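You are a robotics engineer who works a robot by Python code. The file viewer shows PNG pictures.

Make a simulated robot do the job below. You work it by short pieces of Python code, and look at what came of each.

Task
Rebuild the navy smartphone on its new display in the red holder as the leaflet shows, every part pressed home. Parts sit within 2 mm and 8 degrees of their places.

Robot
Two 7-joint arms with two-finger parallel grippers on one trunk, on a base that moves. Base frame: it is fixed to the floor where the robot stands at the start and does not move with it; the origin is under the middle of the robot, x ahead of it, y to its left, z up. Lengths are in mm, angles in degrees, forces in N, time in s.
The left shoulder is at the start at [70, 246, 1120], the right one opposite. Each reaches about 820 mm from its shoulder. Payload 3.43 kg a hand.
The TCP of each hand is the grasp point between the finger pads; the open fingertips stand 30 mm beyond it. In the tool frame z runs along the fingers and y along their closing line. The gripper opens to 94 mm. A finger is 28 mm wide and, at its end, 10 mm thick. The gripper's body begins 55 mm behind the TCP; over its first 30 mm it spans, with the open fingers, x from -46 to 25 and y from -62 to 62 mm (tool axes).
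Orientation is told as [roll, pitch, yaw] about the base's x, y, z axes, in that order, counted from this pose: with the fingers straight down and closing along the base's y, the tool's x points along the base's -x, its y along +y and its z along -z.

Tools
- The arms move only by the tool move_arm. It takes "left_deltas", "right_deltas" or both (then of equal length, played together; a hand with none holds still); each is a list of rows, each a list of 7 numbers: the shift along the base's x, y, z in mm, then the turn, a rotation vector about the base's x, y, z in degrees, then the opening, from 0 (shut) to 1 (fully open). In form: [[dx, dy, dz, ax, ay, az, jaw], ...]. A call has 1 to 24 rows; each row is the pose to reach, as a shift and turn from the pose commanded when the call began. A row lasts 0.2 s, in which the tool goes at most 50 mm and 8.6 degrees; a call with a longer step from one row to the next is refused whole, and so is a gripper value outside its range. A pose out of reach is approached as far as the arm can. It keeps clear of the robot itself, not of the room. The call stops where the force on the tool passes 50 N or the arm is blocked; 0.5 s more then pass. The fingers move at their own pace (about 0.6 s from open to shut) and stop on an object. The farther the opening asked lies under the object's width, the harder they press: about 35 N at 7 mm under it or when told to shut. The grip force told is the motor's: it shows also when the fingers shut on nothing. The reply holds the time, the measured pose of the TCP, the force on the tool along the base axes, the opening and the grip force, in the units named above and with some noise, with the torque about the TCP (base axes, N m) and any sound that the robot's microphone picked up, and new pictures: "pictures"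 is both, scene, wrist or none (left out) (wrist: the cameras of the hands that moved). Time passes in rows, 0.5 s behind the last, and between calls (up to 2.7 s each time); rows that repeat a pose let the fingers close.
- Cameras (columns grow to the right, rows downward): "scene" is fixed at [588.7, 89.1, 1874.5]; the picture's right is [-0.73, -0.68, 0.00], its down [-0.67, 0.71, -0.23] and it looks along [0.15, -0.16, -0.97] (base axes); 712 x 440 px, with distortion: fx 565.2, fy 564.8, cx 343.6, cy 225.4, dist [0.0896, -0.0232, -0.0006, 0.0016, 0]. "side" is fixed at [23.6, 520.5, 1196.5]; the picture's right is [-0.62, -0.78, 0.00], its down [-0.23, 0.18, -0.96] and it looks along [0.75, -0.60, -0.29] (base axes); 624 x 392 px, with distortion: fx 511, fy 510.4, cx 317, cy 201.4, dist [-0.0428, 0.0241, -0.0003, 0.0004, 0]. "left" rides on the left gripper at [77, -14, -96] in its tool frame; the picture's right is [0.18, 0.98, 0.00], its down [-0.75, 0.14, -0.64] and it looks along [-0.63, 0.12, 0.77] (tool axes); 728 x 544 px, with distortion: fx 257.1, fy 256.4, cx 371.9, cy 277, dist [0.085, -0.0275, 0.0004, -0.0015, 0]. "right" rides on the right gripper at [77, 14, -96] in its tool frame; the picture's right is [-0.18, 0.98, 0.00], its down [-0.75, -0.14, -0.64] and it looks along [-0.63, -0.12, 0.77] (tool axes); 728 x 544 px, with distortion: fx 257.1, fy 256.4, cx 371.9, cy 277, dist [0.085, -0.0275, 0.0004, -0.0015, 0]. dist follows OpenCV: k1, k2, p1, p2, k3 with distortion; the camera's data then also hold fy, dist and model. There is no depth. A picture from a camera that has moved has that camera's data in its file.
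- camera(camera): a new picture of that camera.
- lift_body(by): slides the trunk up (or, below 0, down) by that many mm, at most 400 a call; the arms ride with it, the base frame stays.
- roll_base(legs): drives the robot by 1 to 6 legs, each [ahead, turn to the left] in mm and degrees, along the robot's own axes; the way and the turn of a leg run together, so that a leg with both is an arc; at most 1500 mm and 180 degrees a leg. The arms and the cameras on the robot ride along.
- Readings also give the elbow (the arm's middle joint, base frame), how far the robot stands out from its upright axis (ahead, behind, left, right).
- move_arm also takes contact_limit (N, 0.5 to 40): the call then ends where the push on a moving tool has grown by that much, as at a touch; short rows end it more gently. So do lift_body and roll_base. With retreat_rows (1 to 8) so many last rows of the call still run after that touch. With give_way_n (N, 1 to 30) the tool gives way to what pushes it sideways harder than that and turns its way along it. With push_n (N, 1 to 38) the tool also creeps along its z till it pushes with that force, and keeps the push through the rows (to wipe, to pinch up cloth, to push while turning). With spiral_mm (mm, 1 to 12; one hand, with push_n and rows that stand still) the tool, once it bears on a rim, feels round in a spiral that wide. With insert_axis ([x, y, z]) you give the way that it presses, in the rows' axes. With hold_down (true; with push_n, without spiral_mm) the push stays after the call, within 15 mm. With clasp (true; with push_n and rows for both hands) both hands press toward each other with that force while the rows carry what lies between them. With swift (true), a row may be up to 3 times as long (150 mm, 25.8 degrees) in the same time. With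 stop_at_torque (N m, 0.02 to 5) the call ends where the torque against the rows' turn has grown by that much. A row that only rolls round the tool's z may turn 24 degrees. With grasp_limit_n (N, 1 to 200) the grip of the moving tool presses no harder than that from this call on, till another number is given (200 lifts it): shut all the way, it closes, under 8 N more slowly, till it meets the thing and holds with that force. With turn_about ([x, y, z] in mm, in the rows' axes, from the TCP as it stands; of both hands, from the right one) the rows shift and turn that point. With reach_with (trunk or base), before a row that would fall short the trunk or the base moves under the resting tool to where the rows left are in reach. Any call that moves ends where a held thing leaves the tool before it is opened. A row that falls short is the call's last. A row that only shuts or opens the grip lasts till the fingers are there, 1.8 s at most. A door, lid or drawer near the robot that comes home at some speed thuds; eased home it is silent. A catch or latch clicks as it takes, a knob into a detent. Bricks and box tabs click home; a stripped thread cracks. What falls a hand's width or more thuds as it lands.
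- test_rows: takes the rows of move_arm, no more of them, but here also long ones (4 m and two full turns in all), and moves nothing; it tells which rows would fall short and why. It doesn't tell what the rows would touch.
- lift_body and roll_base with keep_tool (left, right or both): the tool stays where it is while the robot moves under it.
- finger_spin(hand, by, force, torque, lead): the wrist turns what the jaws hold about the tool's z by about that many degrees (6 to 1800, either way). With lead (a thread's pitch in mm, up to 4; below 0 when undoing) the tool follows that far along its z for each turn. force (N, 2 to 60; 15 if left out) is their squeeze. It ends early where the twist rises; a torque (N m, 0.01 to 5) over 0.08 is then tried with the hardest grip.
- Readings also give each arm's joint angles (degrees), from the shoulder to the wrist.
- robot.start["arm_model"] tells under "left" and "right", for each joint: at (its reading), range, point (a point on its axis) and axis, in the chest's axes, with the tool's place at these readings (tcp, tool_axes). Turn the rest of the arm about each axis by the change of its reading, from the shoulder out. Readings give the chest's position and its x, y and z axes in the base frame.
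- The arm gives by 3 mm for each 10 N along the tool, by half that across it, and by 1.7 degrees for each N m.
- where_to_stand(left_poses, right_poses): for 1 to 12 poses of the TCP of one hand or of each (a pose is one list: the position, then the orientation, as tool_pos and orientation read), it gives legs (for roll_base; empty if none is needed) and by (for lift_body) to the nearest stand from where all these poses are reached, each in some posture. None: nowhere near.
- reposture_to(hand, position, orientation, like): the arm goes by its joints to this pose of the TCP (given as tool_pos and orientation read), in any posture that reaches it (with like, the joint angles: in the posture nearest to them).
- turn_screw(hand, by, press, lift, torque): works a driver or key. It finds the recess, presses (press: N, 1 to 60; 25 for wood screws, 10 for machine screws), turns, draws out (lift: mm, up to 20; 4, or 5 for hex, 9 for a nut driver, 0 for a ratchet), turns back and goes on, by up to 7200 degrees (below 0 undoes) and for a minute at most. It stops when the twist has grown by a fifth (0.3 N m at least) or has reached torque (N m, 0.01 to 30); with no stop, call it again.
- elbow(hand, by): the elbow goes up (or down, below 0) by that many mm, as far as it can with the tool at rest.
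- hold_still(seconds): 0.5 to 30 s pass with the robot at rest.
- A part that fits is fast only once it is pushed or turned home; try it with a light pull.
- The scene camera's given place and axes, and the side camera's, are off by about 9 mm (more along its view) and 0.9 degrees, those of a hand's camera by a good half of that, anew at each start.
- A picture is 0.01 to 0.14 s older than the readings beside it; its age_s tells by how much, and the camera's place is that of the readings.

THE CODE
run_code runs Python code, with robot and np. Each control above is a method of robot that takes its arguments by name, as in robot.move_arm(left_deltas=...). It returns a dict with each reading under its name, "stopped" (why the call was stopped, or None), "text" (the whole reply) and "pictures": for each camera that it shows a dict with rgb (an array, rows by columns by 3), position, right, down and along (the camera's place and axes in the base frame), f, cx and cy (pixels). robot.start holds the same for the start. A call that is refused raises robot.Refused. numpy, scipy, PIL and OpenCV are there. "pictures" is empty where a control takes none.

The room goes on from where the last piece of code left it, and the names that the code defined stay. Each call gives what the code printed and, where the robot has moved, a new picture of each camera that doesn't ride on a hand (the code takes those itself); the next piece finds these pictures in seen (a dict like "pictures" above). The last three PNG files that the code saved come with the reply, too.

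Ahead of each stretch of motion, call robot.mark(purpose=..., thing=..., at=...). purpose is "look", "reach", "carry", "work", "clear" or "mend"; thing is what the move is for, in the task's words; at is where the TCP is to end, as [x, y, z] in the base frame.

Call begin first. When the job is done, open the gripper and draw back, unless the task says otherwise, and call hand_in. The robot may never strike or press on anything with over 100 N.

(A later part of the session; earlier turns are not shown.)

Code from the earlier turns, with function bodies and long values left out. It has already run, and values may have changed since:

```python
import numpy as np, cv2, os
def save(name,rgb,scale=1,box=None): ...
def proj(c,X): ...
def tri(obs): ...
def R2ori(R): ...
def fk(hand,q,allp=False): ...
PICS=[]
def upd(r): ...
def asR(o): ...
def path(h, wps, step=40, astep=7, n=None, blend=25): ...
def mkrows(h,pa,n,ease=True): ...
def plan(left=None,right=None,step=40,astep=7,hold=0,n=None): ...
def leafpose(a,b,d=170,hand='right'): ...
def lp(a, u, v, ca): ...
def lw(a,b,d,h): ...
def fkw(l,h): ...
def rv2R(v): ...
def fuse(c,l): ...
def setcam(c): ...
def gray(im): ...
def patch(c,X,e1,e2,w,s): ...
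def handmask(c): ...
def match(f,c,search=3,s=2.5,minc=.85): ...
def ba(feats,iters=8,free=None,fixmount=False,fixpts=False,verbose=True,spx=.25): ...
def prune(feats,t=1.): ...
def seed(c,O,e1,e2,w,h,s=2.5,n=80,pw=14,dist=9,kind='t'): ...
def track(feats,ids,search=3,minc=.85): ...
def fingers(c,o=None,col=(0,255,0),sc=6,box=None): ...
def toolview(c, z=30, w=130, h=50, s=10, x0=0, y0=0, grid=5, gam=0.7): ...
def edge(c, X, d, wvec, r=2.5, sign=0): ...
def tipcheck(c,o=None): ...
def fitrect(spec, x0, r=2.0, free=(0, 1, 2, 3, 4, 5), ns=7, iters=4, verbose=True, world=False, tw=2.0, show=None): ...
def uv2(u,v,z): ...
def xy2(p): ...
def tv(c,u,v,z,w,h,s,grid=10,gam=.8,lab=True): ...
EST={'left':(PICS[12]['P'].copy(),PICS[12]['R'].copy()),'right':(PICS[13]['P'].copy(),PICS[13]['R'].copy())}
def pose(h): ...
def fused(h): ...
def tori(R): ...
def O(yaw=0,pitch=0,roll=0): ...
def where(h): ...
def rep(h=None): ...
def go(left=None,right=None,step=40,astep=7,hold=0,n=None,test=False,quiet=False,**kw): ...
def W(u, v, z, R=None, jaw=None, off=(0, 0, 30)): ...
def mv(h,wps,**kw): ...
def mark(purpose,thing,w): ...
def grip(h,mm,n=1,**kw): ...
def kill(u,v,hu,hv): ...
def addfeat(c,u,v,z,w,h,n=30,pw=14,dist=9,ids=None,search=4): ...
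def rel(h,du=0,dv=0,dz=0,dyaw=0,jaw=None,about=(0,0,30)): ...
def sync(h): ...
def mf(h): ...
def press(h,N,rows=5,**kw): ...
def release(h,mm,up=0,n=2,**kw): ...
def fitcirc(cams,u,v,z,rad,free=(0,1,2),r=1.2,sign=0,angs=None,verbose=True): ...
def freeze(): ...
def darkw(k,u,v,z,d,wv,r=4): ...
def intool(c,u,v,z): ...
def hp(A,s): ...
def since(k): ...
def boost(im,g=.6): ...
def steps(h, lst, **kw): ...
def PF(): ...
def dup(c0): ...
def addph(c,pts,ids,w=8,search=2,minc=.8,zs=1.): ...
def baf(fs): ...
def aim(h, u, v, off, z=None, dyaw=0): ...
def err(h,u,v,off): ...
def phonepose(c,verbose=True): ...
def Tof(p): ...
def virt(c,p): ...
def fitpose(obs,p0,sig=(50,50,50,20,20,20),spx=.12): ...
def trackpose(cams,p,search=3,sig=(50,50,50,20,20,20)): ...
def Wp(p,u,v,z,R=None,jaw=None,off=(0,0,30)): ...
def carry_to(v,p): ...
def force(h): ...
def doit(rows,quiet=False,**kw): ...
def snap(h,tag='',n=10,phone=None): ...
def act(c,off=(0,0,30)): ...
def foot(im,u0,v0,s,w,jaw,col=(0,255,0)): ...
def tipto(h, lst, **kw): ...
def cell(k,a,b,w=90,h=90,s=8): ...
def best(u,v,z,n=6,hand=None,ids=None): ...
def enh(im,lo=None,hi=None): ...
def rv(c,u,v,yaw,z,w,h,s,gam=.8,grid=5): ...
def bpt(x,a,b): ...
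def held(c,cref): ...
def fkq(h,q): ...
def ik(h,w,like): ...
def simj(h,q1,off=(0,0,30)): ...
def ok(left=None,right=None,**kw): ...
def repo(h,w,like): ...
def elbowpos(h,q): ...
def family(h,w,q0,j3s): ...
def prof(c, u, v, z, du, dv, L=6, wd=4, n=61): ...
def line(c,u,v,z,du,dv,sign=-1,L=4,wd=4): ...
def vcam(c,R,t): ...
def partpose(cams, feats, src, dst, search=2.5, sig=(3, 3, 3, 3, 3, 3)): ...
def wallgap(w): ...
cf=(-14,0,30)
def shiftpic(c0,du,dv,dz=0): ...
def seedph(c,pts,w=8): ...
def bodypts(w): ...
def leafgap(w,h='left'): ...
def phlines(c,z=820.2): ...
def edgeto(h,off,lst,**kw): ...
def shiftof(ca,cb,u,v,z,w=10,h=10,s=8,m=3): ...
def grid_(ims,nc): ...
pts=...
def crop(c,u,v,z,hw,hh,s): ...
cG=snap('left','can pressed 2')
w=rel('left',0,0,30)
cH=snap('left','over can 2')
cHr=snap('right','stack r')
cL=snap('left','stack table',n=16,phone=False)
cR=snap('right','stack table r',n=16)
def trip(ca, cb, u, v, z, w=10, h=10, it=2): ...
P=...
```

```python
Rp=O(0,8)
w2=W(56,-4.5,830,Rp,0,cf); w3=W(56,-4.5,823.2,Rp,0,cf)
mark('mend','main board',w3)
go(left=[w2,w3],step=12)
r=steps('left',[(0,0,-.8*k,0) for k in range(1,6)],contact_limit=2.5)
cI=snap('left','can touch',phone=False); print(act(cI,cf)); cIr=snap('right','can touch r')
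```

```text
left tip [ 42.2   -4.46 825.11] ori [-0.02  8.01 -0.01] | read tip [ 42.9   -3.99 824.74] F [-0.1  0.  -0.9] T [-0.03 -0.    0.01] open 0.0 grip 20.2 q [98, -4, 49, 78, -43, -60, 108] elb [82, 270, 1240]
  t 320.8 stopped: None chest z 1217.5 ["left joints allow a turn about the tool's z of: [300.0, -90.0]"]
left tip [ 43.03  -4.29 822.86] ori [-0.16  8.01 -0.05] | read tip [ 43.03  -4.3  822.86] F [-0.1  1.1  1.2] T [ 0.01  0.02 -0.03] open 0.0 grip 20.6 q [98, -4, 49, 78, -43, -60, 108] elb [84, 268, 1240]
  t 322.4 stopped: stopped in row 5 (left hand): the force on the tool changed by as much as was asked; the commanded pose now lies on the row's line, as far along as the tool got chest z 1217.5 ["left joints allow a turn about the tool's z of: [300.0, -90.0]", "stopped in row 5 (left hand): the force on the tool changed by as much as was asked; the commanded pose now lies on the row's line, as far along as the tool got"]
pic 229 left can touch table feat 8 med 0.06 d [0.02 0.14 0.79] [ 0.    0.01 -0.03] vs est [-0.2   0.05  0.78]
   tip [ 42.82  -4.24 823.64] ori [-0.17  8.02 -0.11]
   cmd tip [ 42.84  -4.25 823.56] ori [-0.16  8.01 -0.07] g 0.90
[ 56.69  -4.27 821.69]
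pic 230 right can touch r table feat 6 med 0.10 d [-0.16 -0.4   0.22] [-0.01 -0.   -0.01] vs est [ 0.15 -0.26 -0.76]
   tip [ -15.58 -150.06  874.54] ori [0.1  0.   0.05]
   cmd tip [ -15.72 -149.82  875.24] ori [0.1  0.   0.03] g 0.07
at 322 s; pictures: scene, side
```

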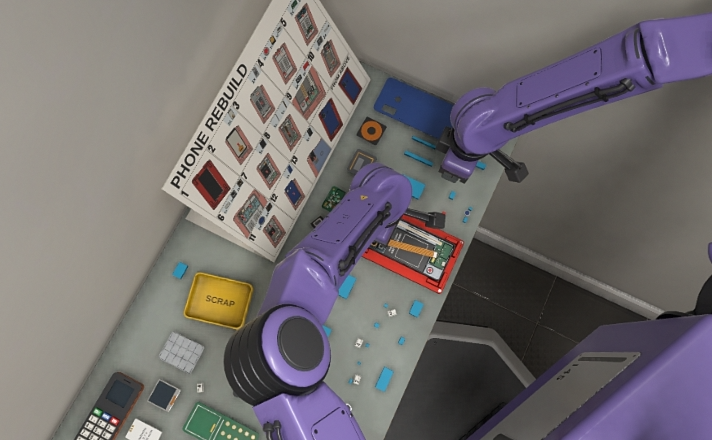

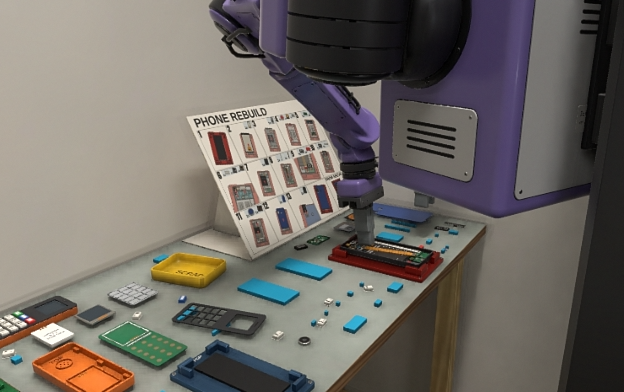

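```python
w=rel('left',0,-2.3,-.9); mark('mend','main board',w)
r=steps('left',[(0,0,-.9,0),(0,-.8,-.9,0),(0,-1.6,-.9,0),(0,-2.3,-.9,0),(0,-2.3,-.9,0),(0,-2.3,-.9,0)]); print(mf('left'))
cJ=snap('left','can pulled',phone=False); print(act(cJ,cf)); cJr=snap('right','can pulled r')
P2=dict(silver=(42.5,26.5,825.5,11,11),gold=(57,27,825.8,14,14),sfence=(57,-27,821.5,12,12),coaxfar=(39,-28,822,9,9),coaxnear=(-55,-28,822,9,9),batTL=(12,32,823.1,8,8),batTR=(12,-15,823.1,8,8),batBL=(-35,32,823.1,8,8),batBR=(-35,-15,823.1,8,8),motor=(-58,26.5,822,12,10),flexend=(-55,-2.5,825,14,9),rimTR=(77,-33,826.6,14,14),usb=(-75,5.3,822.7,12,10))
for nm,p in P2.items(): print('%-9s'%nm,shiftof(cI,cJ,*p) if nm!='usb' else '',shiftof(cIr,cJr,*p))
```

```text
left tip [ 42.85  -6.49 822.67] ori [-0.16  8.01 -0.07] | read tip [ 43.09  -5.86 823.58] F [0.7 0.6 2.1] T [ 0.01 -0.03  0.04] open 0.0 grip 20.3 q [98, -5, 49, 77, -43, -60, 107] elb [83, 266, 1240]
  t 323.7 stopped: None chest z 1218.9 ["left joints allow a turn about the tool's z of: [300.0, -90.0]"]
[-0.37  1.55  2.96]
pic 231 left can pulled table feat 11 med 0.11 d [-0.91 -0.44 -0.02] [-0.02 -0.02  0.05] vs est [-0.69  0.26  0.91]
   tip [ 42.18  -6.24 823.57] ori [-0.15  7.98  0.05]
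   cmd tip [ 42.72  -6.47 822.68] ori [-0.16  8.01 -0.07] g 0.14
[ 56.04  -6.23 821.63]
pic 232 right can pulled r table feat 6 med 0.09 d [-0.42 -0.09 -0.04] [-0.    0.01 -0.01] vs est [-0.23  0.17  0.11]
   tip [ -15.94 -149.65  875.35] ori [ 0.1  -0.01  0.04]
   cmd tip [ -15.73 -149.81  875.25] ori [ 0.1  -0.    0.04] g 0.06
silver    [-0.61, -0.32, 0.98] [0.37, 0.73, 0.97]
gold      [-0.56, -0.33, 0.96] [1.22, 0.77, 0.8]
sfence    [-0.54, -0.28, 0.78] [0.25, 0.49, 0.76]
coaxfar   [-0.5, -0.32, 0.99] [0.22, 0.53, 0.99]
coaxnear  [-0.89, -0.52, 1.0] [-0.04, 0.59, 0.99]
batTL     [-0.62, -0.39, 1.0] [0.21, 0.8, 0.99]
batTR     [-0.5, -0.43, 1.0] [0.13, 0.64, 0.98]
batBL     [-0.63, -0.45, 1.0] [0.1, 0.82, 0.98]
batBR     [-0.5, -0.46, 0.98] [0.05, 0.65, 0.97]
motor     [-0.59, -0.55, 0.99] [-0.03, 0.78, 0.98]
flexend   [-0.65, -0.51, 0.97] [-0.0, 0.72, 0.99]
rimTR     [-0.52, -0.29, 1.0] [0.28, 0.29, 0.99]
usb        [-0.04, 0.7, 0.99]
at 324 s; pictures: scene, side
```

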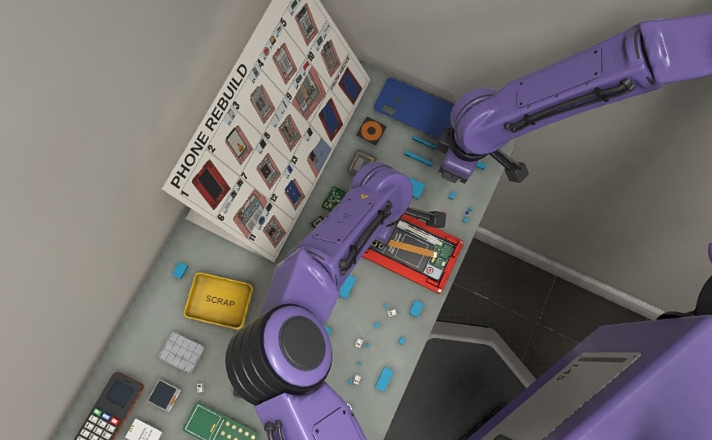

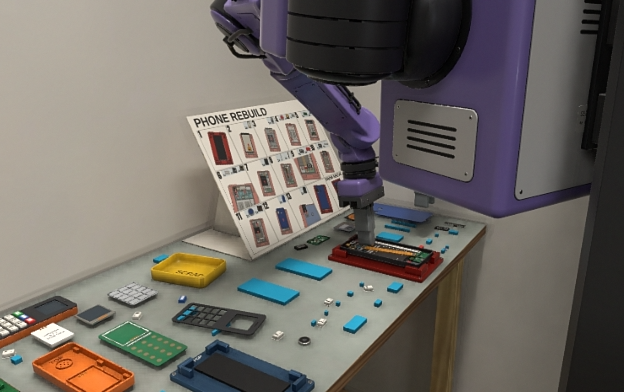

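```python
w=rel('left',0,1.2,-5.4); mark('mend','main board',w)
r=steps('left',[(0,1.0,0,0),(0,1.1,-1.4,0),(0,1.2,-2.8,0),(0,1.2,-4.2,0),(0,1.2,-5.4,0),(0,1.2,-5.4,0),(0,1.2,-5.4,0),(0,1.2,-5.4,0)]); print(mf('left'))
cK=snap('left','board pressed 3',phone=False); print(act(cK,cf)); cKr=snap('right','board pressed 3 r')
for nm,p in P2.items(): print('%-9s'%nm,shiftof(cJ,cK,*p) if nm!='usb' else '',shiftof(cJr,cKr,*p))
```

```text
left tip [ 42.69  -5.33 817.33] ori [-0.16  8.01 -0.07] | read tip [ 42.83  -5.75 823.59] F [-0.3  2.  14.7] T [ 0.05 -0.12  0.  ] open 0.0 grip 20.6 q [98, -5, 49, 77, -43, -60, 107] elb [83, 263, 1237]
  t 325.4 stopped: None chest z 1219.5 ["left joints allow a turn about the tool's z of: [290.0, -90.0]"]
[-0.65  1.96 14.25]
pic 233 left board pressed 3 table feat 12 med 0.10 d [-0.58 -0.39 -0.25] [-0.03  0.03  0.11] vs est [-0.69 -0.74  5.69]
   tip [ 42.17  -6.16 823.  ] ori [-0.3   7.69  0.04]
   cmd tip [ 42.55  -5.47 817.34] ori [-0.16  8.01 -0.07] g 0.13
[ 56.04  -6.15 821.13]
pic 234 right board pressed 3 r table feat 6 med 0.08 d [-0.23 -0.46  0.09] [-0.01 -0.   -0.01] vs est [-0.98  0.87  0.95]
   tip [ -16.71 -148.94  876.2 ] ori [ 0.09 -0.    0.03]
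   cmd tip [ -15.79 -149.76  875.3 ] ori [ 0.1  -0.    0.04] g 0.06
silver    [-0.06, 0.07, 0.99] [0.28, 0.55, 0.95]
gold      [-0.08, 0.07, 0.99] [0.31, 0.49, 0.97]
sfence    [-0.14, 0.14, 0.94] [0.34, 0.38, 0.66]
coaxfar   [-0.09, 0.11, 1.0] [0.23, 0.46, 0.99]
coaxnear  [0.23, 0.13, 1.0] [0.08, 0.42, 0.99]
batTL     [-0.07, 0.09, 0.99] [0.28, 0.51, 1.0]
batTR     [-0.06, 0.12, 0.99] [0.28, 0.44, 0.97]
batBL     [0.01, 0.09, 1.0] [0.11, 0.68, 0.98]
batBR     [-0.01, 0.14, 0.99] [0.12, 0.52, 0.98]
motor     [0.05, 0.08, 0.99] [0.07, 0.62, 0.97]
flexend   [0.04, 0.15, 0.99] [0.1, 0.6, 0.99]
rimTR     [-0.13, 0.16, 1.0] [0.41, 0.57, 0.98]
usb        [-0.01, 0.58, 0.98]
at 325 s; pictures: scene, side
```

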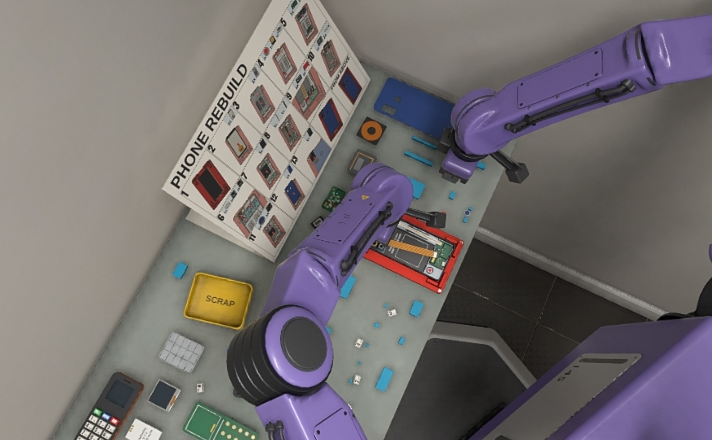

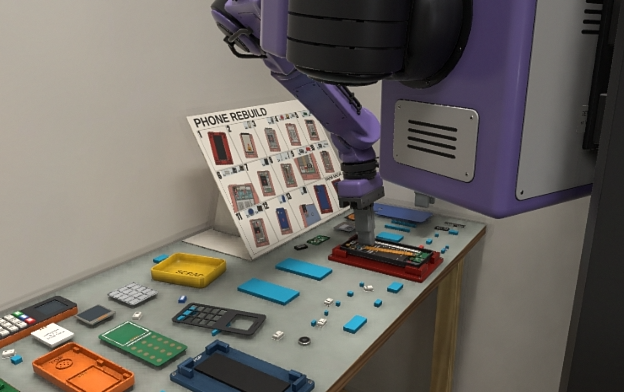

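```python
def relsh(ca,cb,keys,dv0=0):
    s={k:np.array(shiftof(ca,cb,P2[k][0],P2[k][1]+dv0,*P2[k][2:])[:2]) for k in keys+['batTL','batTR','batBR']}
    return {k:(s[k]-(s['batTL'] if P2[k][1]>0 else s['batTR'] if P2[k][0]>0 else s['batBR'])).round(2).tolist() for k in keys}
K=['silver','sfence','coaxfar','coaxnear']
print('L 223->233',relsh(PICS[223],cK,K,-1)); print('R 224->234',relsh(PICS[224],cKr,K,-1)); print('R 213->234',relsh(PICS[213],cKr,K,-1))
w=rel('left',0,.4,-1.7); mark('mend','main board',w)
r=steps('left',[(0,.3,-1.0,0),(0,.5,-1.8,0),(0,.5,-1.8,0),(0,.5,-1.8,0),(0,.5,-1.8,0)]); print(mf('left'))
cM=snap('left','board pressed 4',phone=False); cMr=snap('right','board pressed 4 r')
print('L',relsh(cK,cM,K)); print('R',relsh(cKr,cMr,K))
```

```text
L 223->233 {'silver': [0.17, 0.05], 'sfence': [-0.37, -0.39], 'coaxfar': [0.02, -0.4], 'coaxnear': [0.85, 0.16]}
R 224->234 {'silver': [0.37, 0.2], 'sfence': [-0.05, -0.21], 'coaxfar': [0.14, -0.37], 'coaxnear': [-0.23, 0.1]}
R 213->234 {'silver': [-0.79, -1.64], 'sfence': [0.13, -0.56], 'coaxfar': [0.31, -0.72], 'coaxnear': [0.17, 0.62]}
left tip [ 42.54  -5.04 815.62] ori [-0.16  8.01 -0.07] | read tip [ 43.16  -5.92 823.59] F [ 0.1  0.7 18.1] T [ 0.04 -0.14  0.05] open 0.0 grip 20.8 q [98, -5, 48, 77, -43, -59, 108] elb [79, 267, 1238]
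  t 326.5 stopped: None chest z 1219.5 ["left joints allow a turn about the tool's z of: [290.0, -90.0]"]
[ 0.3   0.92 18.67]
pic 235 left board pressed 4 table feat 12 med 0.10 d [-0.94 -0.11 -0.46] [-0.01 -0.01  0.11] vs est [-0.54 -1.06  7.38]
   tip [ 42.23  -6.26 822.97] ori [-0.44  7.57  0.05]
   cmd tip [ 42.41  -5.19 815.66] ori [-0.16  8.01 -0.07] g 0.12
pic 236 right board pressed 4 r table feat 6 med 0.07 d [-0.28 -0.5   0.08] [-0.01  0.   -0.01] vs est [-1.18  0.81  1.05]
   tip [ -16.94 -148.95  876.35] ori [ 0.09 -0.04  0.03]
   cmd tip [ -15.85 -149.71  875.36] ori [ 0.1  -0.01  0.03] g 0.05
L {'silver': [0.02, 0.03], 'sfence': [-0.01, 0.01], 'coaxfar': [0.01, 0.0], 'coaxnear': [0.06, -0.04]}
R {'silver': [0.02, -0.08], 'sfence': [0.01, 0.03], 'coaxfar': [0.05, 0.0], 'coaxnear': [0.01, 0.01]}
at 327 s; pictures: scene, side
```

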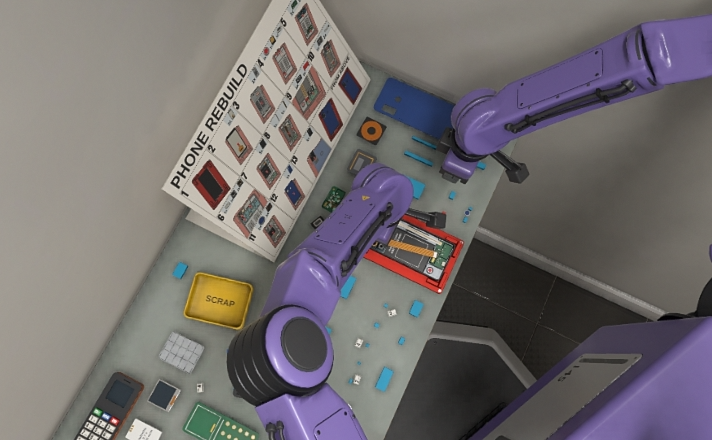

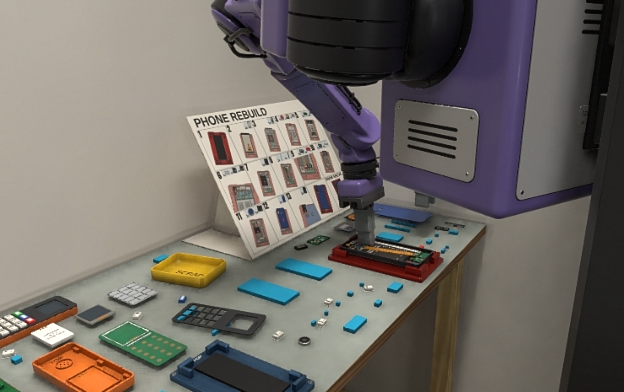

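```python
w=rel('left',0,2.0,6.6); mark('mend','main board',w)
r=steps('left',[(0,0,3.3,0),(0,0,6.5,0),(0,0,6.5,0),(0,.8,6.5,0),(0,1.6,6.5,0),(0,2.4,6.5,0),(0,2.4,6.5,0),(0,2.4,6.5,0)]); print(mf('left'))
cN=snap('left','board pulled left',phone=False); cNr=snap('right','board pulled left r'); print(act(cN,cf))
print('L',relsh(cM,cN,K+['gold'])); print('R',relsh(cMr,cNr,K)); print(shiftof(cM,cN,*P2['batTL']),shiftof(cMr,cNr,*P2['batTL']))
```

```text
left tip [ 42.44  -2.87 822.23] ori [-0.16  8.01 -0.07] | read tip [ 42.93  -4.11 824.07] F [ 0.1 -0.3  2.2] T [-0.06 -0.05 -0.01] open 0.0 grip 21.0 q [98, -4, 48, 78, -43, -59, 107] elb [83, 267, 1240]
  t 328.2 stopped: None chest z 1218.5 ["left joints allow a turn about the tool's z of: [300.0, -90.0]"]
[-0.24 -0.98  3.02]
pic 237 left board pulled left table feat 10 med 0.08 d [-0.22  0.38 -0.17] [ 0.02  0.06 -0.05] vs est [ 0.17 -0.93  1.37]
   tip [ 42.63  -3.88 823.61] ori [-0.33  7.98 -0.12]
   cmd tip [ 42.45  -2.96 822.29] ori [-0.16  8.01 -0.07] g 0.11
pic 238 right board pulled left r table feat 6 med 0.08 d [0.13 0.08 0.09] [ 0.   -0.01 -0.  ] vs est [ 0.15 -0.35 -0.42]
   tip [ -15.71 -150.06  874.94] ori [0.11 0.01 0.03]
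   cmd tip [ -15.84 -149.73  875.34] ori [ 0.1  -0.01  0.03] g 0.05
[ 56.49  -3.91 821.66]
L {'silver': [0.0, -0.05], 'sfence': [0.16, -0.04], 'coaxfar': [0.05, -0.01], 'coaxnear': [-0.05, -0.05], 'gold': [-0.05, 0.03]}
R {'silver': [-0.27, 0.12], 'sfence': [-0.42, 0.23], 'coaxfar': [-0.08, 0.12], 'coaxnear': [0.13, 0.1]}
[0.54, 0.53, 1.0] [-0.31, -0.95, 0.98]
at 328 s; pictures: scene, side
```

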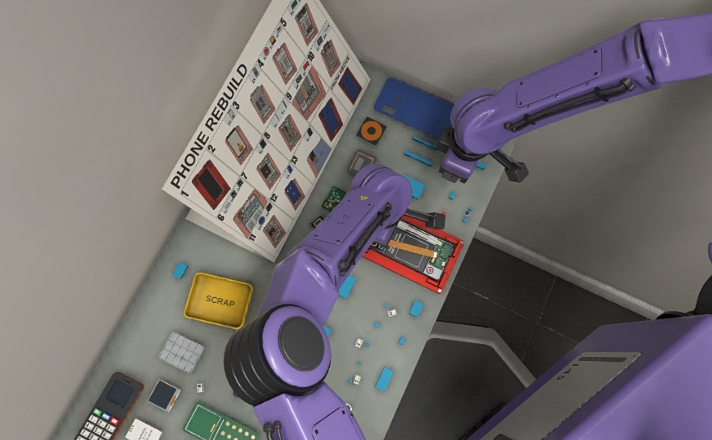

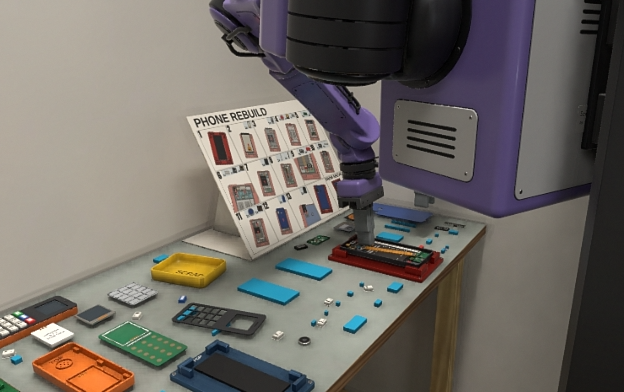

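```python
print(act(PICS[187]),act(PICS[188]),act(PICS[185]))
save('a.png',grid_([PICS[k]['rgb'][:330] for k in (185,188,170,189)],2),1.1)
save('b.png',grid_([cell(9,5,17,50,84,12),cell(8,5,17,50,84,12)],2))
```

```text
[  53.46 -204.69  806.6 ] [  52.71 -204.95  806.74] [  50.45 -205.47  824.42]
at 328 s; pictures: a.png, b.png
```

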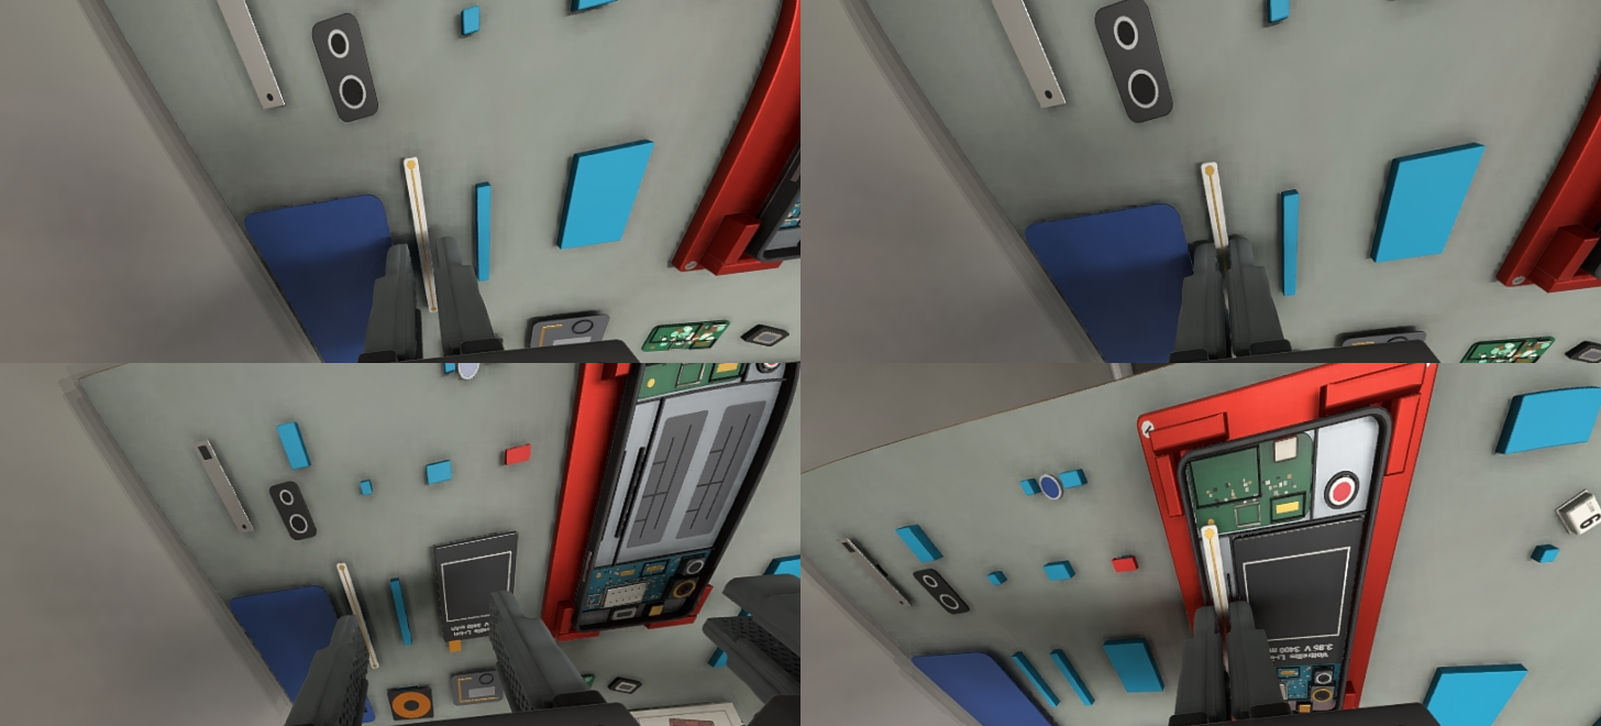

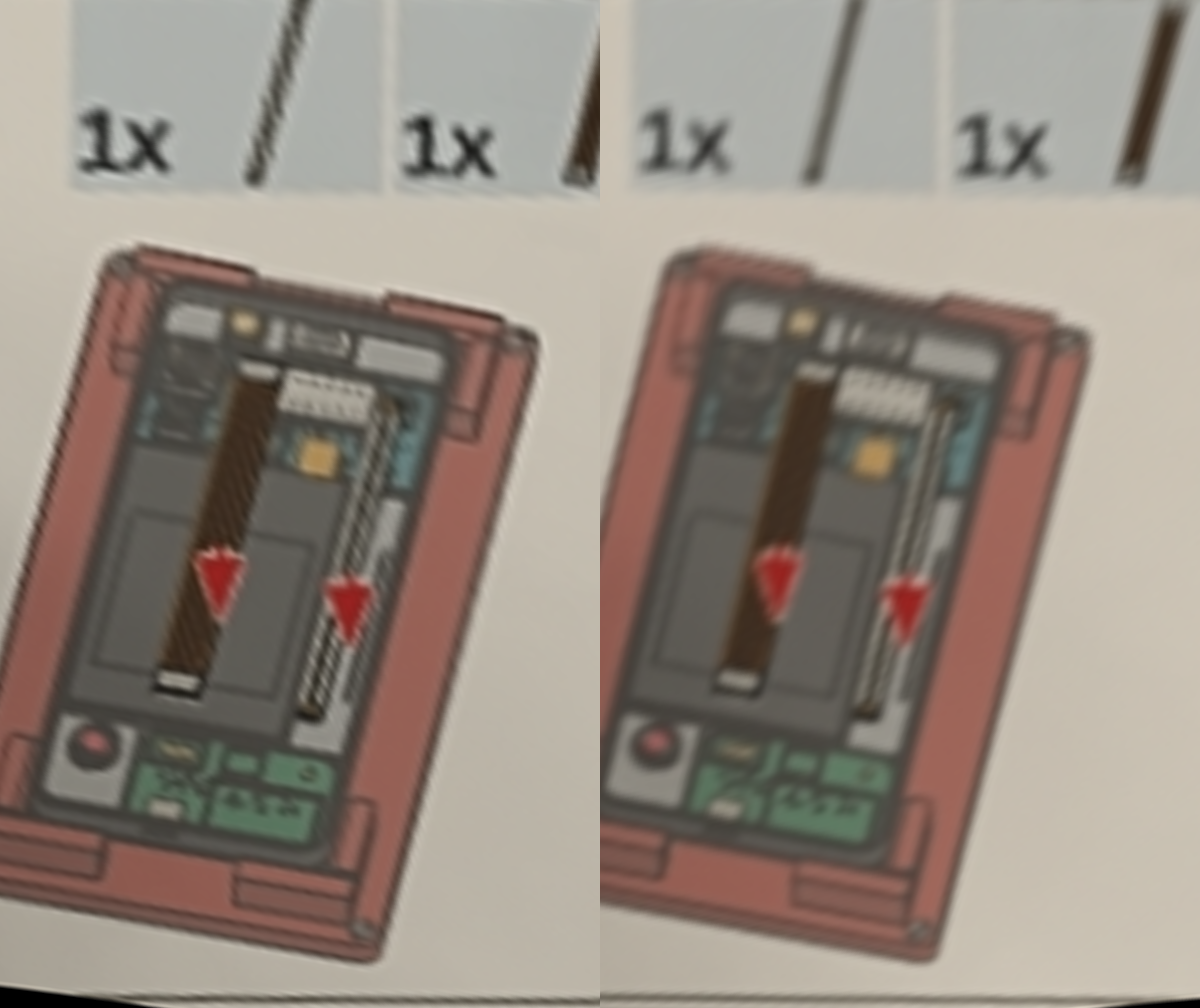

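```python
new=addph(216,[(12.2,31.6,823.1),(12.2,-15.4,823.1),(-35.2,31.4,823.1),(-35.2,-15.5,823.1),(-46.5,-18.8,823.1)],[209,211,212,214],w=7)
xf=fitrect([(227,'L',-42,25,0),(227,'R',-42,25,0),(227,'B',-4,4,0),(228,'L',-42,40,0),(228,'T',-4,4,0),(228,'B',-4,4,0)],[-7.5,6.5,11,51.5,6,825],free=(0,1,2,3,4,5))
w0=rel('left',0,-.8,8,jaw=0); Rf=O(xf[2])
w1=W(15,2,836,O(5,4),8); w2=W(xf[0],xf[1],831,Rf,18)
mark('mend','flex cable',w2)
if ok(left=[w0,w1,w2],step=20):
    go(left=[w0,w1,w2],step=20)
    c1=snap('left','over flex again',phone=False); c1r=snap('right','over flex again r')
    save('a.png',grid_([tv(c1,0,0,825,100,176,6),tv(c1r,0,0,823,100,176,6)],2))
```

```text
added [([12.2, 31.6, 823.1], 1), ([12.2, -15.4, 823.1], 1), ([-35.1, 31.4, 823.1], 5), ([-35.1, -15.6, 823.1], 5), ([-46.5, -18.9, 823.1], 5)]
u -7.97 v 5.40 yaw 10.62 L 102.71 W 11.97 z 825.98 | 227L -0.18~0.06 227R 0.07~0.15 227B -0.55~0.59 228L 0.19~0.05 228T 0.00~0.06 228B 0.16~0.03
left tip [ -8.01   5.41 830.92] ori [ 0.    0.02 10.61] | read tip [ -8.28   5.55 830.22] F [ 0.5  0.7 -0.5] T [ 0.03  0.01 -0.02] open 18.1 grip 0.0 q [109, -14, 44, 91, -50, -49, 133] elb [48, 237, 1288]
  t 330.0 stopped: None chest z 1219.6 ["left joints allow a turn about the tool's z of: [320.0, -40.0]"]
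pic 239 left over flex again table feat 27 med 0.16 d [ 0.51  0.26 -0.37] [-0.   -0.01  0.  ] vs est [ 0.37  0.52 -1.06]
   tip [ -7.72   5.94 829.86] ori [ 0.03  0.17 10.59]
   cmd tip [ -7.84   5.69 830.36] ori [ 0.01  0.07 10.6 ] g 0.52
pic 240 right over flex again r table feat 17 med 0.08 d [-0.31  0.37 -0.32] [ 0.02  0.06 -0.05] vs est [ 0.37 -0.45 -0.54]
   tip [ -15.5  -150.17  874.8 ] ori [0.12 0.05 0.01]
   cmd tip [ -15.83 -149.75  875.31] ori [0.11 0.01 0.03] g 0.05
at 330 s; pictures: scene, side, a.png
```

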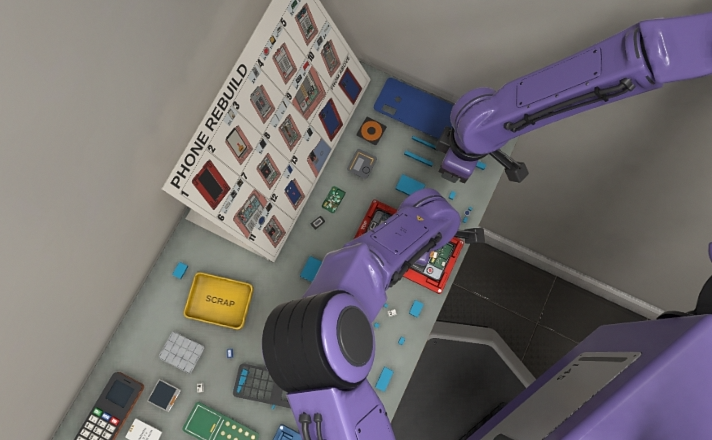

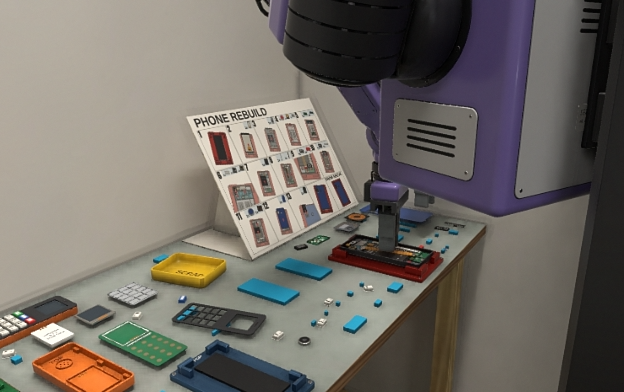

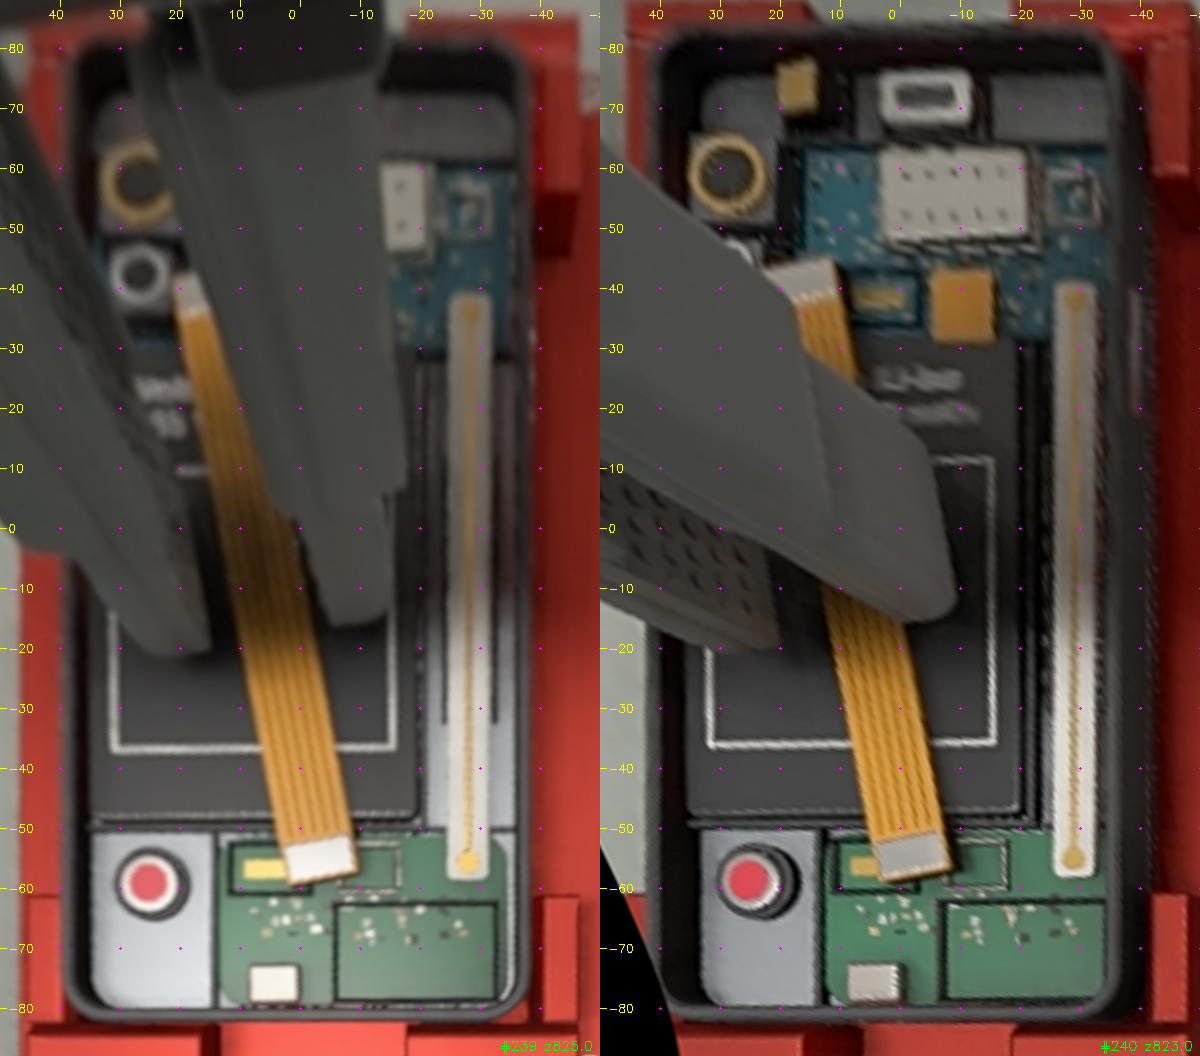

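```python
for nm,(u,v,z,w_,h_) in pts.items():
    if nm in('flexend','flexfar','silver'): continue
    print('%-9s'%nm,shiftof(PICS[213],c1r,u,v,z,w_,h_),shiftof(PICS[228],c1r,u,v+1,z,w_,h_))
xf=fitrect([(239,'L',-42,40,0),(239,'R',-42,-15,0),(239,'B',-4,4,0),(240,'L',-42,-12,0),(240,'T',-4,2,0),(240,'B',-4,4,0)],[-7.5,6,10.6,51.5,6,825.2],free=(0,1,2,3,4,5))
print(act(c1))
```

```text
can       [0.08, 0.58, 0.97] [-0.31, -0.28, 0.56]
sfence    [-0.04, 0.58, 0.81] [-0.12, -0.23, 0.82]
gold      [0.34, 0.63, 0.98] [-3.0, -2.29, 0.16]
tab       [-0.02, 0.75, 0.97] [0.12, -0.31, 0.93]
coaxfar   [0.39, 0.57, 0.98] [0.02, -0.01, 0.95]
coaxnear  [0.46, 1.27, 0.98] [0.42, -0.68, 0.99]
ear       [0.65, 1.18, 0.97] [0.53, -0.28, 0.67]
fcam      [1.17, 2.25, 0.98] [3.0, 2.49, 0.67]
battop    [0.13, 0.51, 0.96] [-0.09, -0.53, 0.94]
batbot    [0.11, 0.63, 0.98] [0.15, -0.65, 0.98]
batbotL   [0.11, 0.64, 0.98] [-0.04, -0.84, 0.99]
motor     [-0.03, 0.72, 0.97] [0.13, -0.93, 0.99]
usb       [0.35, 1.05, 0.98] [0.33, -0.89, 0.99]
subdots   [0.46, 1.21, 0.97] [0.35, -0.74, 0.97]
rimTR     [-0.07, 0.49, 0.99] [-0.22, 0.35, 0.93]
rimBR     [0.3, 0.65, 0.98] [0.45, -0.73, 1.0]
u -7.67 v 6.00 yaw 11.00 L 102.83 W 12.18 z 824.70 | 239L 0.00~0.14 239R 0.03~0.06 239B -0.03~0.03 240L -0.00~0.04 240T 0.03~0.06 240B 0.03~0.03
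[ -7.72   5.94 829.86]
at 330 s; pictures: none, as the robot has not moved
```

```python
w=W(xf[0],xf[1],822.6,O(xf[2]),16); mark('mend','flex cable',w)
go(left=[w],n=3)
c2=snap('left','around flex again',phone=False); print(act(c2))
```

```text
left tip [ -7.7    5.93 822.58] ori [-0.    0.02 11.01] | read tip [ -8.01   4.71 822.29] F [-0.6  1.4  1. ] T [0.02 0.02 0.  ] open 15.5 grip 0.1 q [108, -14, 43, 90, -50, -48, 133] elb [46, 234, 1283]
  t 331.6 stopped: None chest z 1219.5 ["left joints allow a turn about the tool's z of: [320.0, -40.0]"]
pic 241 left around flex again table feat 25 med 0.12 d [0.48 0.96 0.31] [0.02 0.03 0.03] vs est [ 0.07 -0.45 -0.35]
   tip [ -7.72   5.46 822.23] ori [ 0.01  0.2  11.06]
   cmd tip [ -7.7    5.76 822.46] ori [ 0.    0.07 11.02] g 0.35
[ -7.72   5.46 822.23]
at 332 s; pictures: scene, side
```

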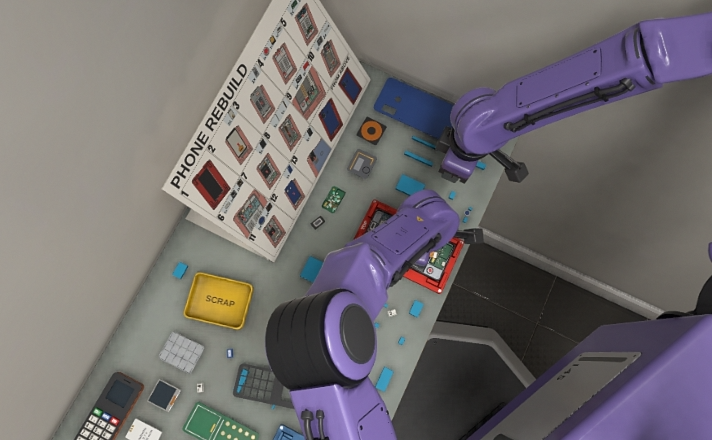

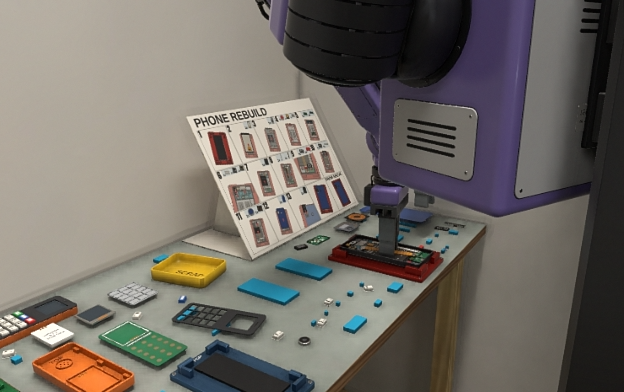

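```python
pm=fitrect([(240,'L',-1,1,0),(240,'R',-1,1,0),(240,'T',-3,3,0),(240,'B',-3,3,0)],[40,5.2,0,1.6,4.5,820.7],r=1.2,free=(0,1,3,4),tw=1.)
ps=fitrect([(241,'L',-1,1,0),(241,'T',0,3,0),(241,'B',0,3,0),(239,'L',-1,1,0),(239,'T',0,3,0),(239,'B',0,3,0)],[-55.8,5.6,0,1.6,pm[4],820.0],r=1.2,free=(0,1,3),tw=1.)
print([line(241,-55.8,12.8,821.2,0,1,L=2),line(241,-60.7,6,821.2,1,0,L=2),line(241,-51,8,821.2,1,0,L=1.3),line(241,-60,-1.9,821.2,0,1,L=2,wd=1)])
print([line(240,40,-2,821.5,0,1,L=2),line(240,45,3,821.5,1,0,L=2),line(240,35.3,3,821.5,1,0,L=2)])
save('a.png',grid_([tv(241,-56,3,821.2,36,24,16,grid=5),tv(240,40,3,821.5,36,24,16,grid=5)],2))
```

```text
u 40.00 v 5.28 yaw 0.00 L 3.40 W 8.48 z 820.70 | 240L -0.03~0.11 240R 0.06~0.13 240T -0.05~0.16 240B -0.02~0.21
u -55.81 v 6.39 yaw 0.00 L 3.22 W 8.48 z 820.00 | 241L 0.05~0.02 241T 0.00~0.03 241B -0.02~0.03 239L -0.04~0.01 239T -0.02~0.03 239B 0.02~0.03
[(-55.8, 12.7), (-60.43, 6.0), (-51.28, 8.0), (-60.0, -1.0)]
[(40.0, -2.07), (44.21, 3.0), (35.07, 3.0)]
at 332 s; pictures: a.png
```

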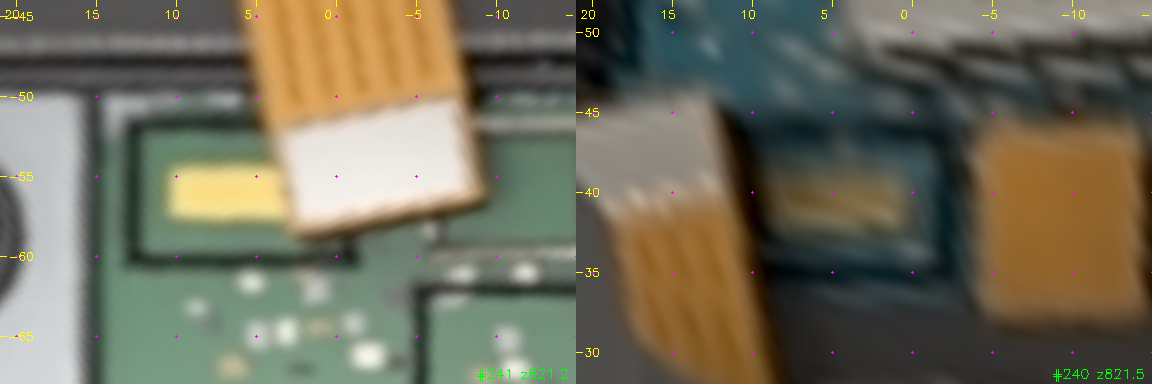

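```python
r=steps('left',[(0,.3,.25,16),(0,.3,.25,0)],grasp_limit_n=6)
c3=snap('left','flex regripped',phone=False)
xg=fitrect([(c3,'L',-42,-20,0),(c3,'R',-42,-20,0),(c3,'B',-4,4,0),(c3,'L',25,40,0)],[xf[0],xf[1],xf[2],51.4,6.05,824.7],free=(0,1,2)); print(act(c3))
off=intool(c3,xg[0],xg[1],824.7); dy=xg[2]-tori(c3['R'])[2]; print(off,dy)
```

```text
left tip [ -7.69   6.06 822.7 ] ori [ 0.    0.08 11.03] | read tip [ -7.41   6.02 822.61] F [ 0.5 -0.9  0.2] T [ 0.02 -0.02 -0.02] open 11.4 grip 12.0 q [108, -14, 43, 90, -50, -48, 133] elb [46, 234, 1283]
  t 332.4 stopped: None chest z 1219.6 ["left joints allow a turn about the tool's z of: [320.0, -40.0]"]
pic 242 left flex regripped table feat 25 med 0.15 d [ 0.24  0.03 -0.12] [-0.04  0.01 -0.04] vs est [ 0.45 -0.   -0.53]
   tip [ -7.3    6.05 822.17] ori [ 0.01  0.19 11.02]
   cmd tip [ -7.59   6.06 822.56] ori [ 0.    0.12 11.03] g 0.27
u -7.23 v 6.32 yaw 11.16 L 102.80 W 12.10 z 824.70 | 242L 0.01~0.16 242R -0.00~0.08 242B 0.00~0.02
[ -7.3    6.05 822.17]
[-0.11  0.25 27.47] 0.14258869941671826
at 332 s; pictures: scene, side
```

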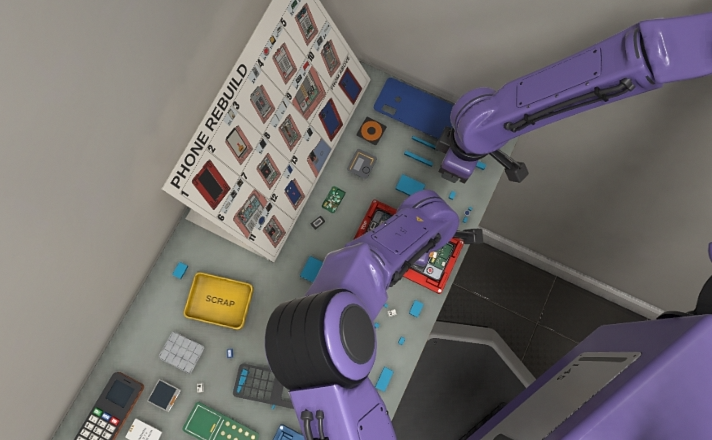

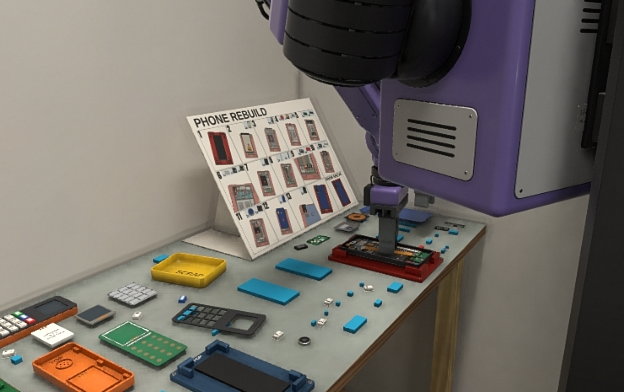

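```python
w1=rel('left',0,0,2.5); w2=W(-7.9,5.2,824.3,O(-0.55),None)
mark('mend','flex cable',w2)
go(left=[w1,w2],step=10,astep=4)
c4=snap('left','flex over sockets',phone=False); c4r=snap('right','flex over sockets r'); print(act(c4))
zf=act(c4)[2]+2.5
xg=fitrect([(c4,'L',-42,-20,0),(c4,'R',-42,-20,0),(c4,'B',-4,4,0),(c4r,'L',-42,-20,0),(c4r,'L',38,50,0),(c4r,'T',-4,4,0),(c4r,'B',-4,4,0)],[-7.9,5.4,-.4,51.4,6.05,zf],free=(0,1,2,5))
save('a.png',grid_([tv(c4,-52,3,xg[5],40,30,14,grid=5),tv(c4r,40,3,xg[5],40,30,14,grid=5)],2))
```

```text
left tip [ -7.89   5.2  824.31] ori [ 0.01  0.02 -0.55] | read tip [ -7.63   5.13 824.55] F [0.7 0.5 0.2] T [-0.02 -0.03  0.01] open 11.4 grip 11.4 q [107, -13, 44, 90, -51, -50, 123] elb [51, 237, 1281]
  t 333.9 stopped: None chest z 1219.6 ["left joints allow a turn about the tool's z of: [310.0, -50.0]"]
pic 243 left flex over sockets table feat 27 med 0.08 d [ 0.24  0.5  -0.31] [-0.02 -0.02  0.02] vs est [0.58 0.33 0.01]
   tip [ -7.4    5.56 824.33] ori [ 0.07  0.18 -0.58]
   cmd tip [ -7.73   5.31 824.32] ori [ 0.03  0.07 -0.56] g 0.32
pic 244 right flex over sockets r table feat 16 med 0.08 d [0.01 0.2  0.02] [ 0.02  0.03 -0.04] vs est [ 0.42 -0.44 -0.6 ]
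   tip [ -15.43 -150.17  874.72] ori [0.14 0.06 0.01]
   cmd tip [ -15.82 -149.76  875.29] ori [0.12 0.02 0.02] g 0.05
[ -7.4    5.56 824.33]
u -7.45 v 5.62 yaw -0.72 L 102.80 W 12.10 z 827.04 | 243L 0.01~0.03 243R 0.07~0.04 243B -0.07~0.01 244L 0.03~0.15 244T -0.16~0.18 244B -0.00~0.06
at 334 s; pictures: scene, side, a.png
```

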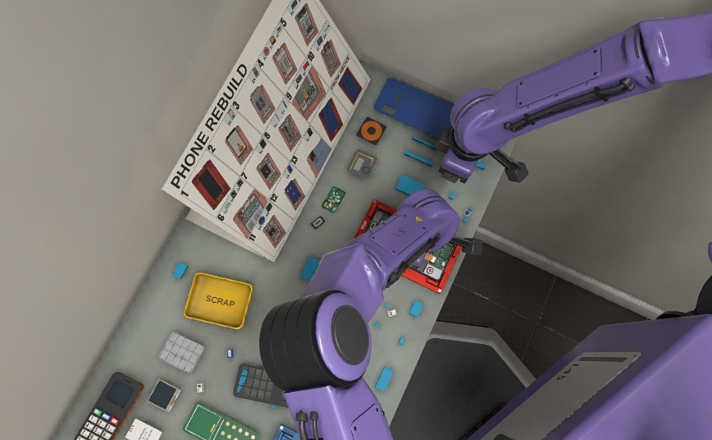

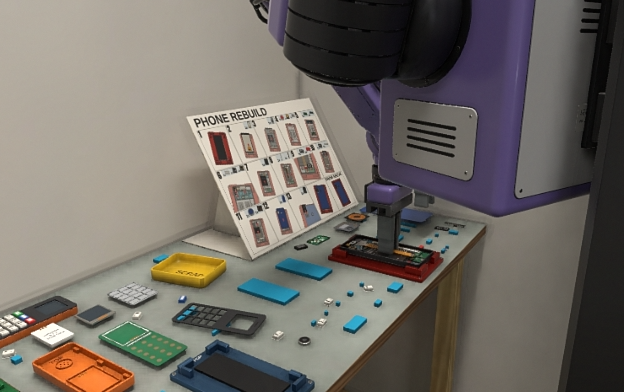

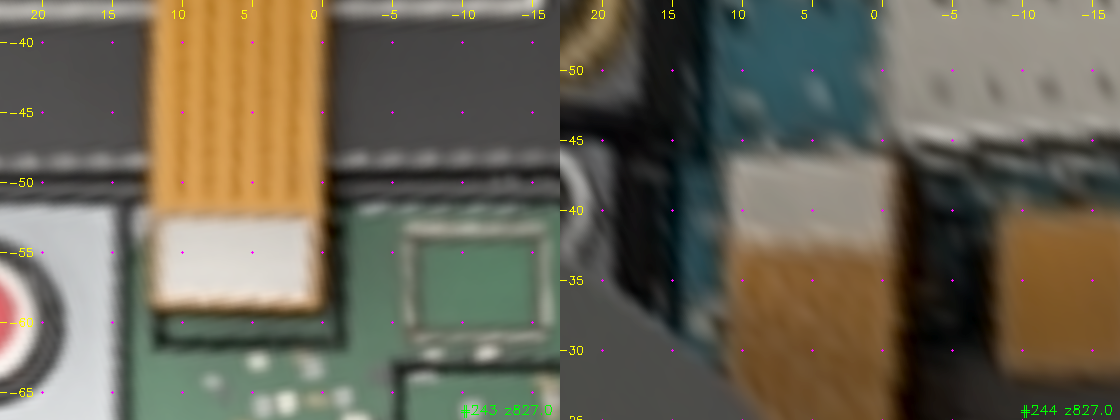

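```python
w=rel('left',-.3,-.1,-1.9,dyaw=.3); mark('mend','flex cable',w)
go(left=[w],n=2)
c5=snap('left','flex low 2',phone=False); c5r=snap('right','flex low 2 r'); print(act(c5))
xg=fitrect([(c5,'L',-42,-20,0),(c5,'R',-42,-20,0),(c5,'B',-4,4,0),(c5r,'L',-42,-20,0),(c5r,'L',38,50,0),(c5r,'T',-4,4,0),(c5r,'B',-4,4,0)],[-7.9,5.4,-.4,51.4,6.05,825.1],free=(0,1,2,5))
print([line(c5,-60.7,6,821.2,1,0,L=1.2),line(c5,-56,-1.5,821.2,0,1,L=1.2,wd=3)])
```

```text
left tip [ -8.06   5.21 822.42] ori [ 0.04  0.09 -0.26] | read tip [ -8.47   5.01 822.56] F [-0.1  0.6  0.1] T [ 0.05 -0.01 -0.01] open 11.4 grip 11.7 q [107, -14, 44, 90, -51, -50, 123] elb [52, 233, 1278]
  t 334.6 stopped: None chest z 1219.6 ["left joints allow a turn about the tool's z of: [310.0, -50.0]"]
pic 245 left flex low 2 table feat 27 med 0.09 d [ 0.61  0.17 -0.08] [ 0.02 -0.03 -0.1 ] vs est [ 0.09 -0.08  0.08]
   tip [ -8.02   5.16 822.5 ] ori [ 0.09  0.19 -0.33]
   cmd tip [ -8.05   5.2  822.44] ori [ 0.05  0.12 -0.28] g 0.25
pic 246 right flex low 2 r table feat 16 med 0.09 d [-0.04  0.18 -0.01] [ 0.02  0.03 -0.04] vs est [ 0.41 -0.31 -0.53]
   tip [ -15.43 -150.06  874.75] ori [0.13 0.06 0.02]
   cmd tip [ -15.81 -149.78  875.26] ori [0.12 0.03 0.02] g 0.04
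[ -8.02   5.16 822.5 ]
u -8.08 v 5.18 yaw -0.55 L 102.80 W 12.10 z 825.17 | 245L -0.00~0.02 245R 0.04~0.04 245B -0.06~0.01 246L 0.02~0.08 246T -0.12~0.08 246B 0.01~0.05
[(-60.55, 6.0), (-56.0, -1.04)]
at 335 s; pictures: scene, side
```

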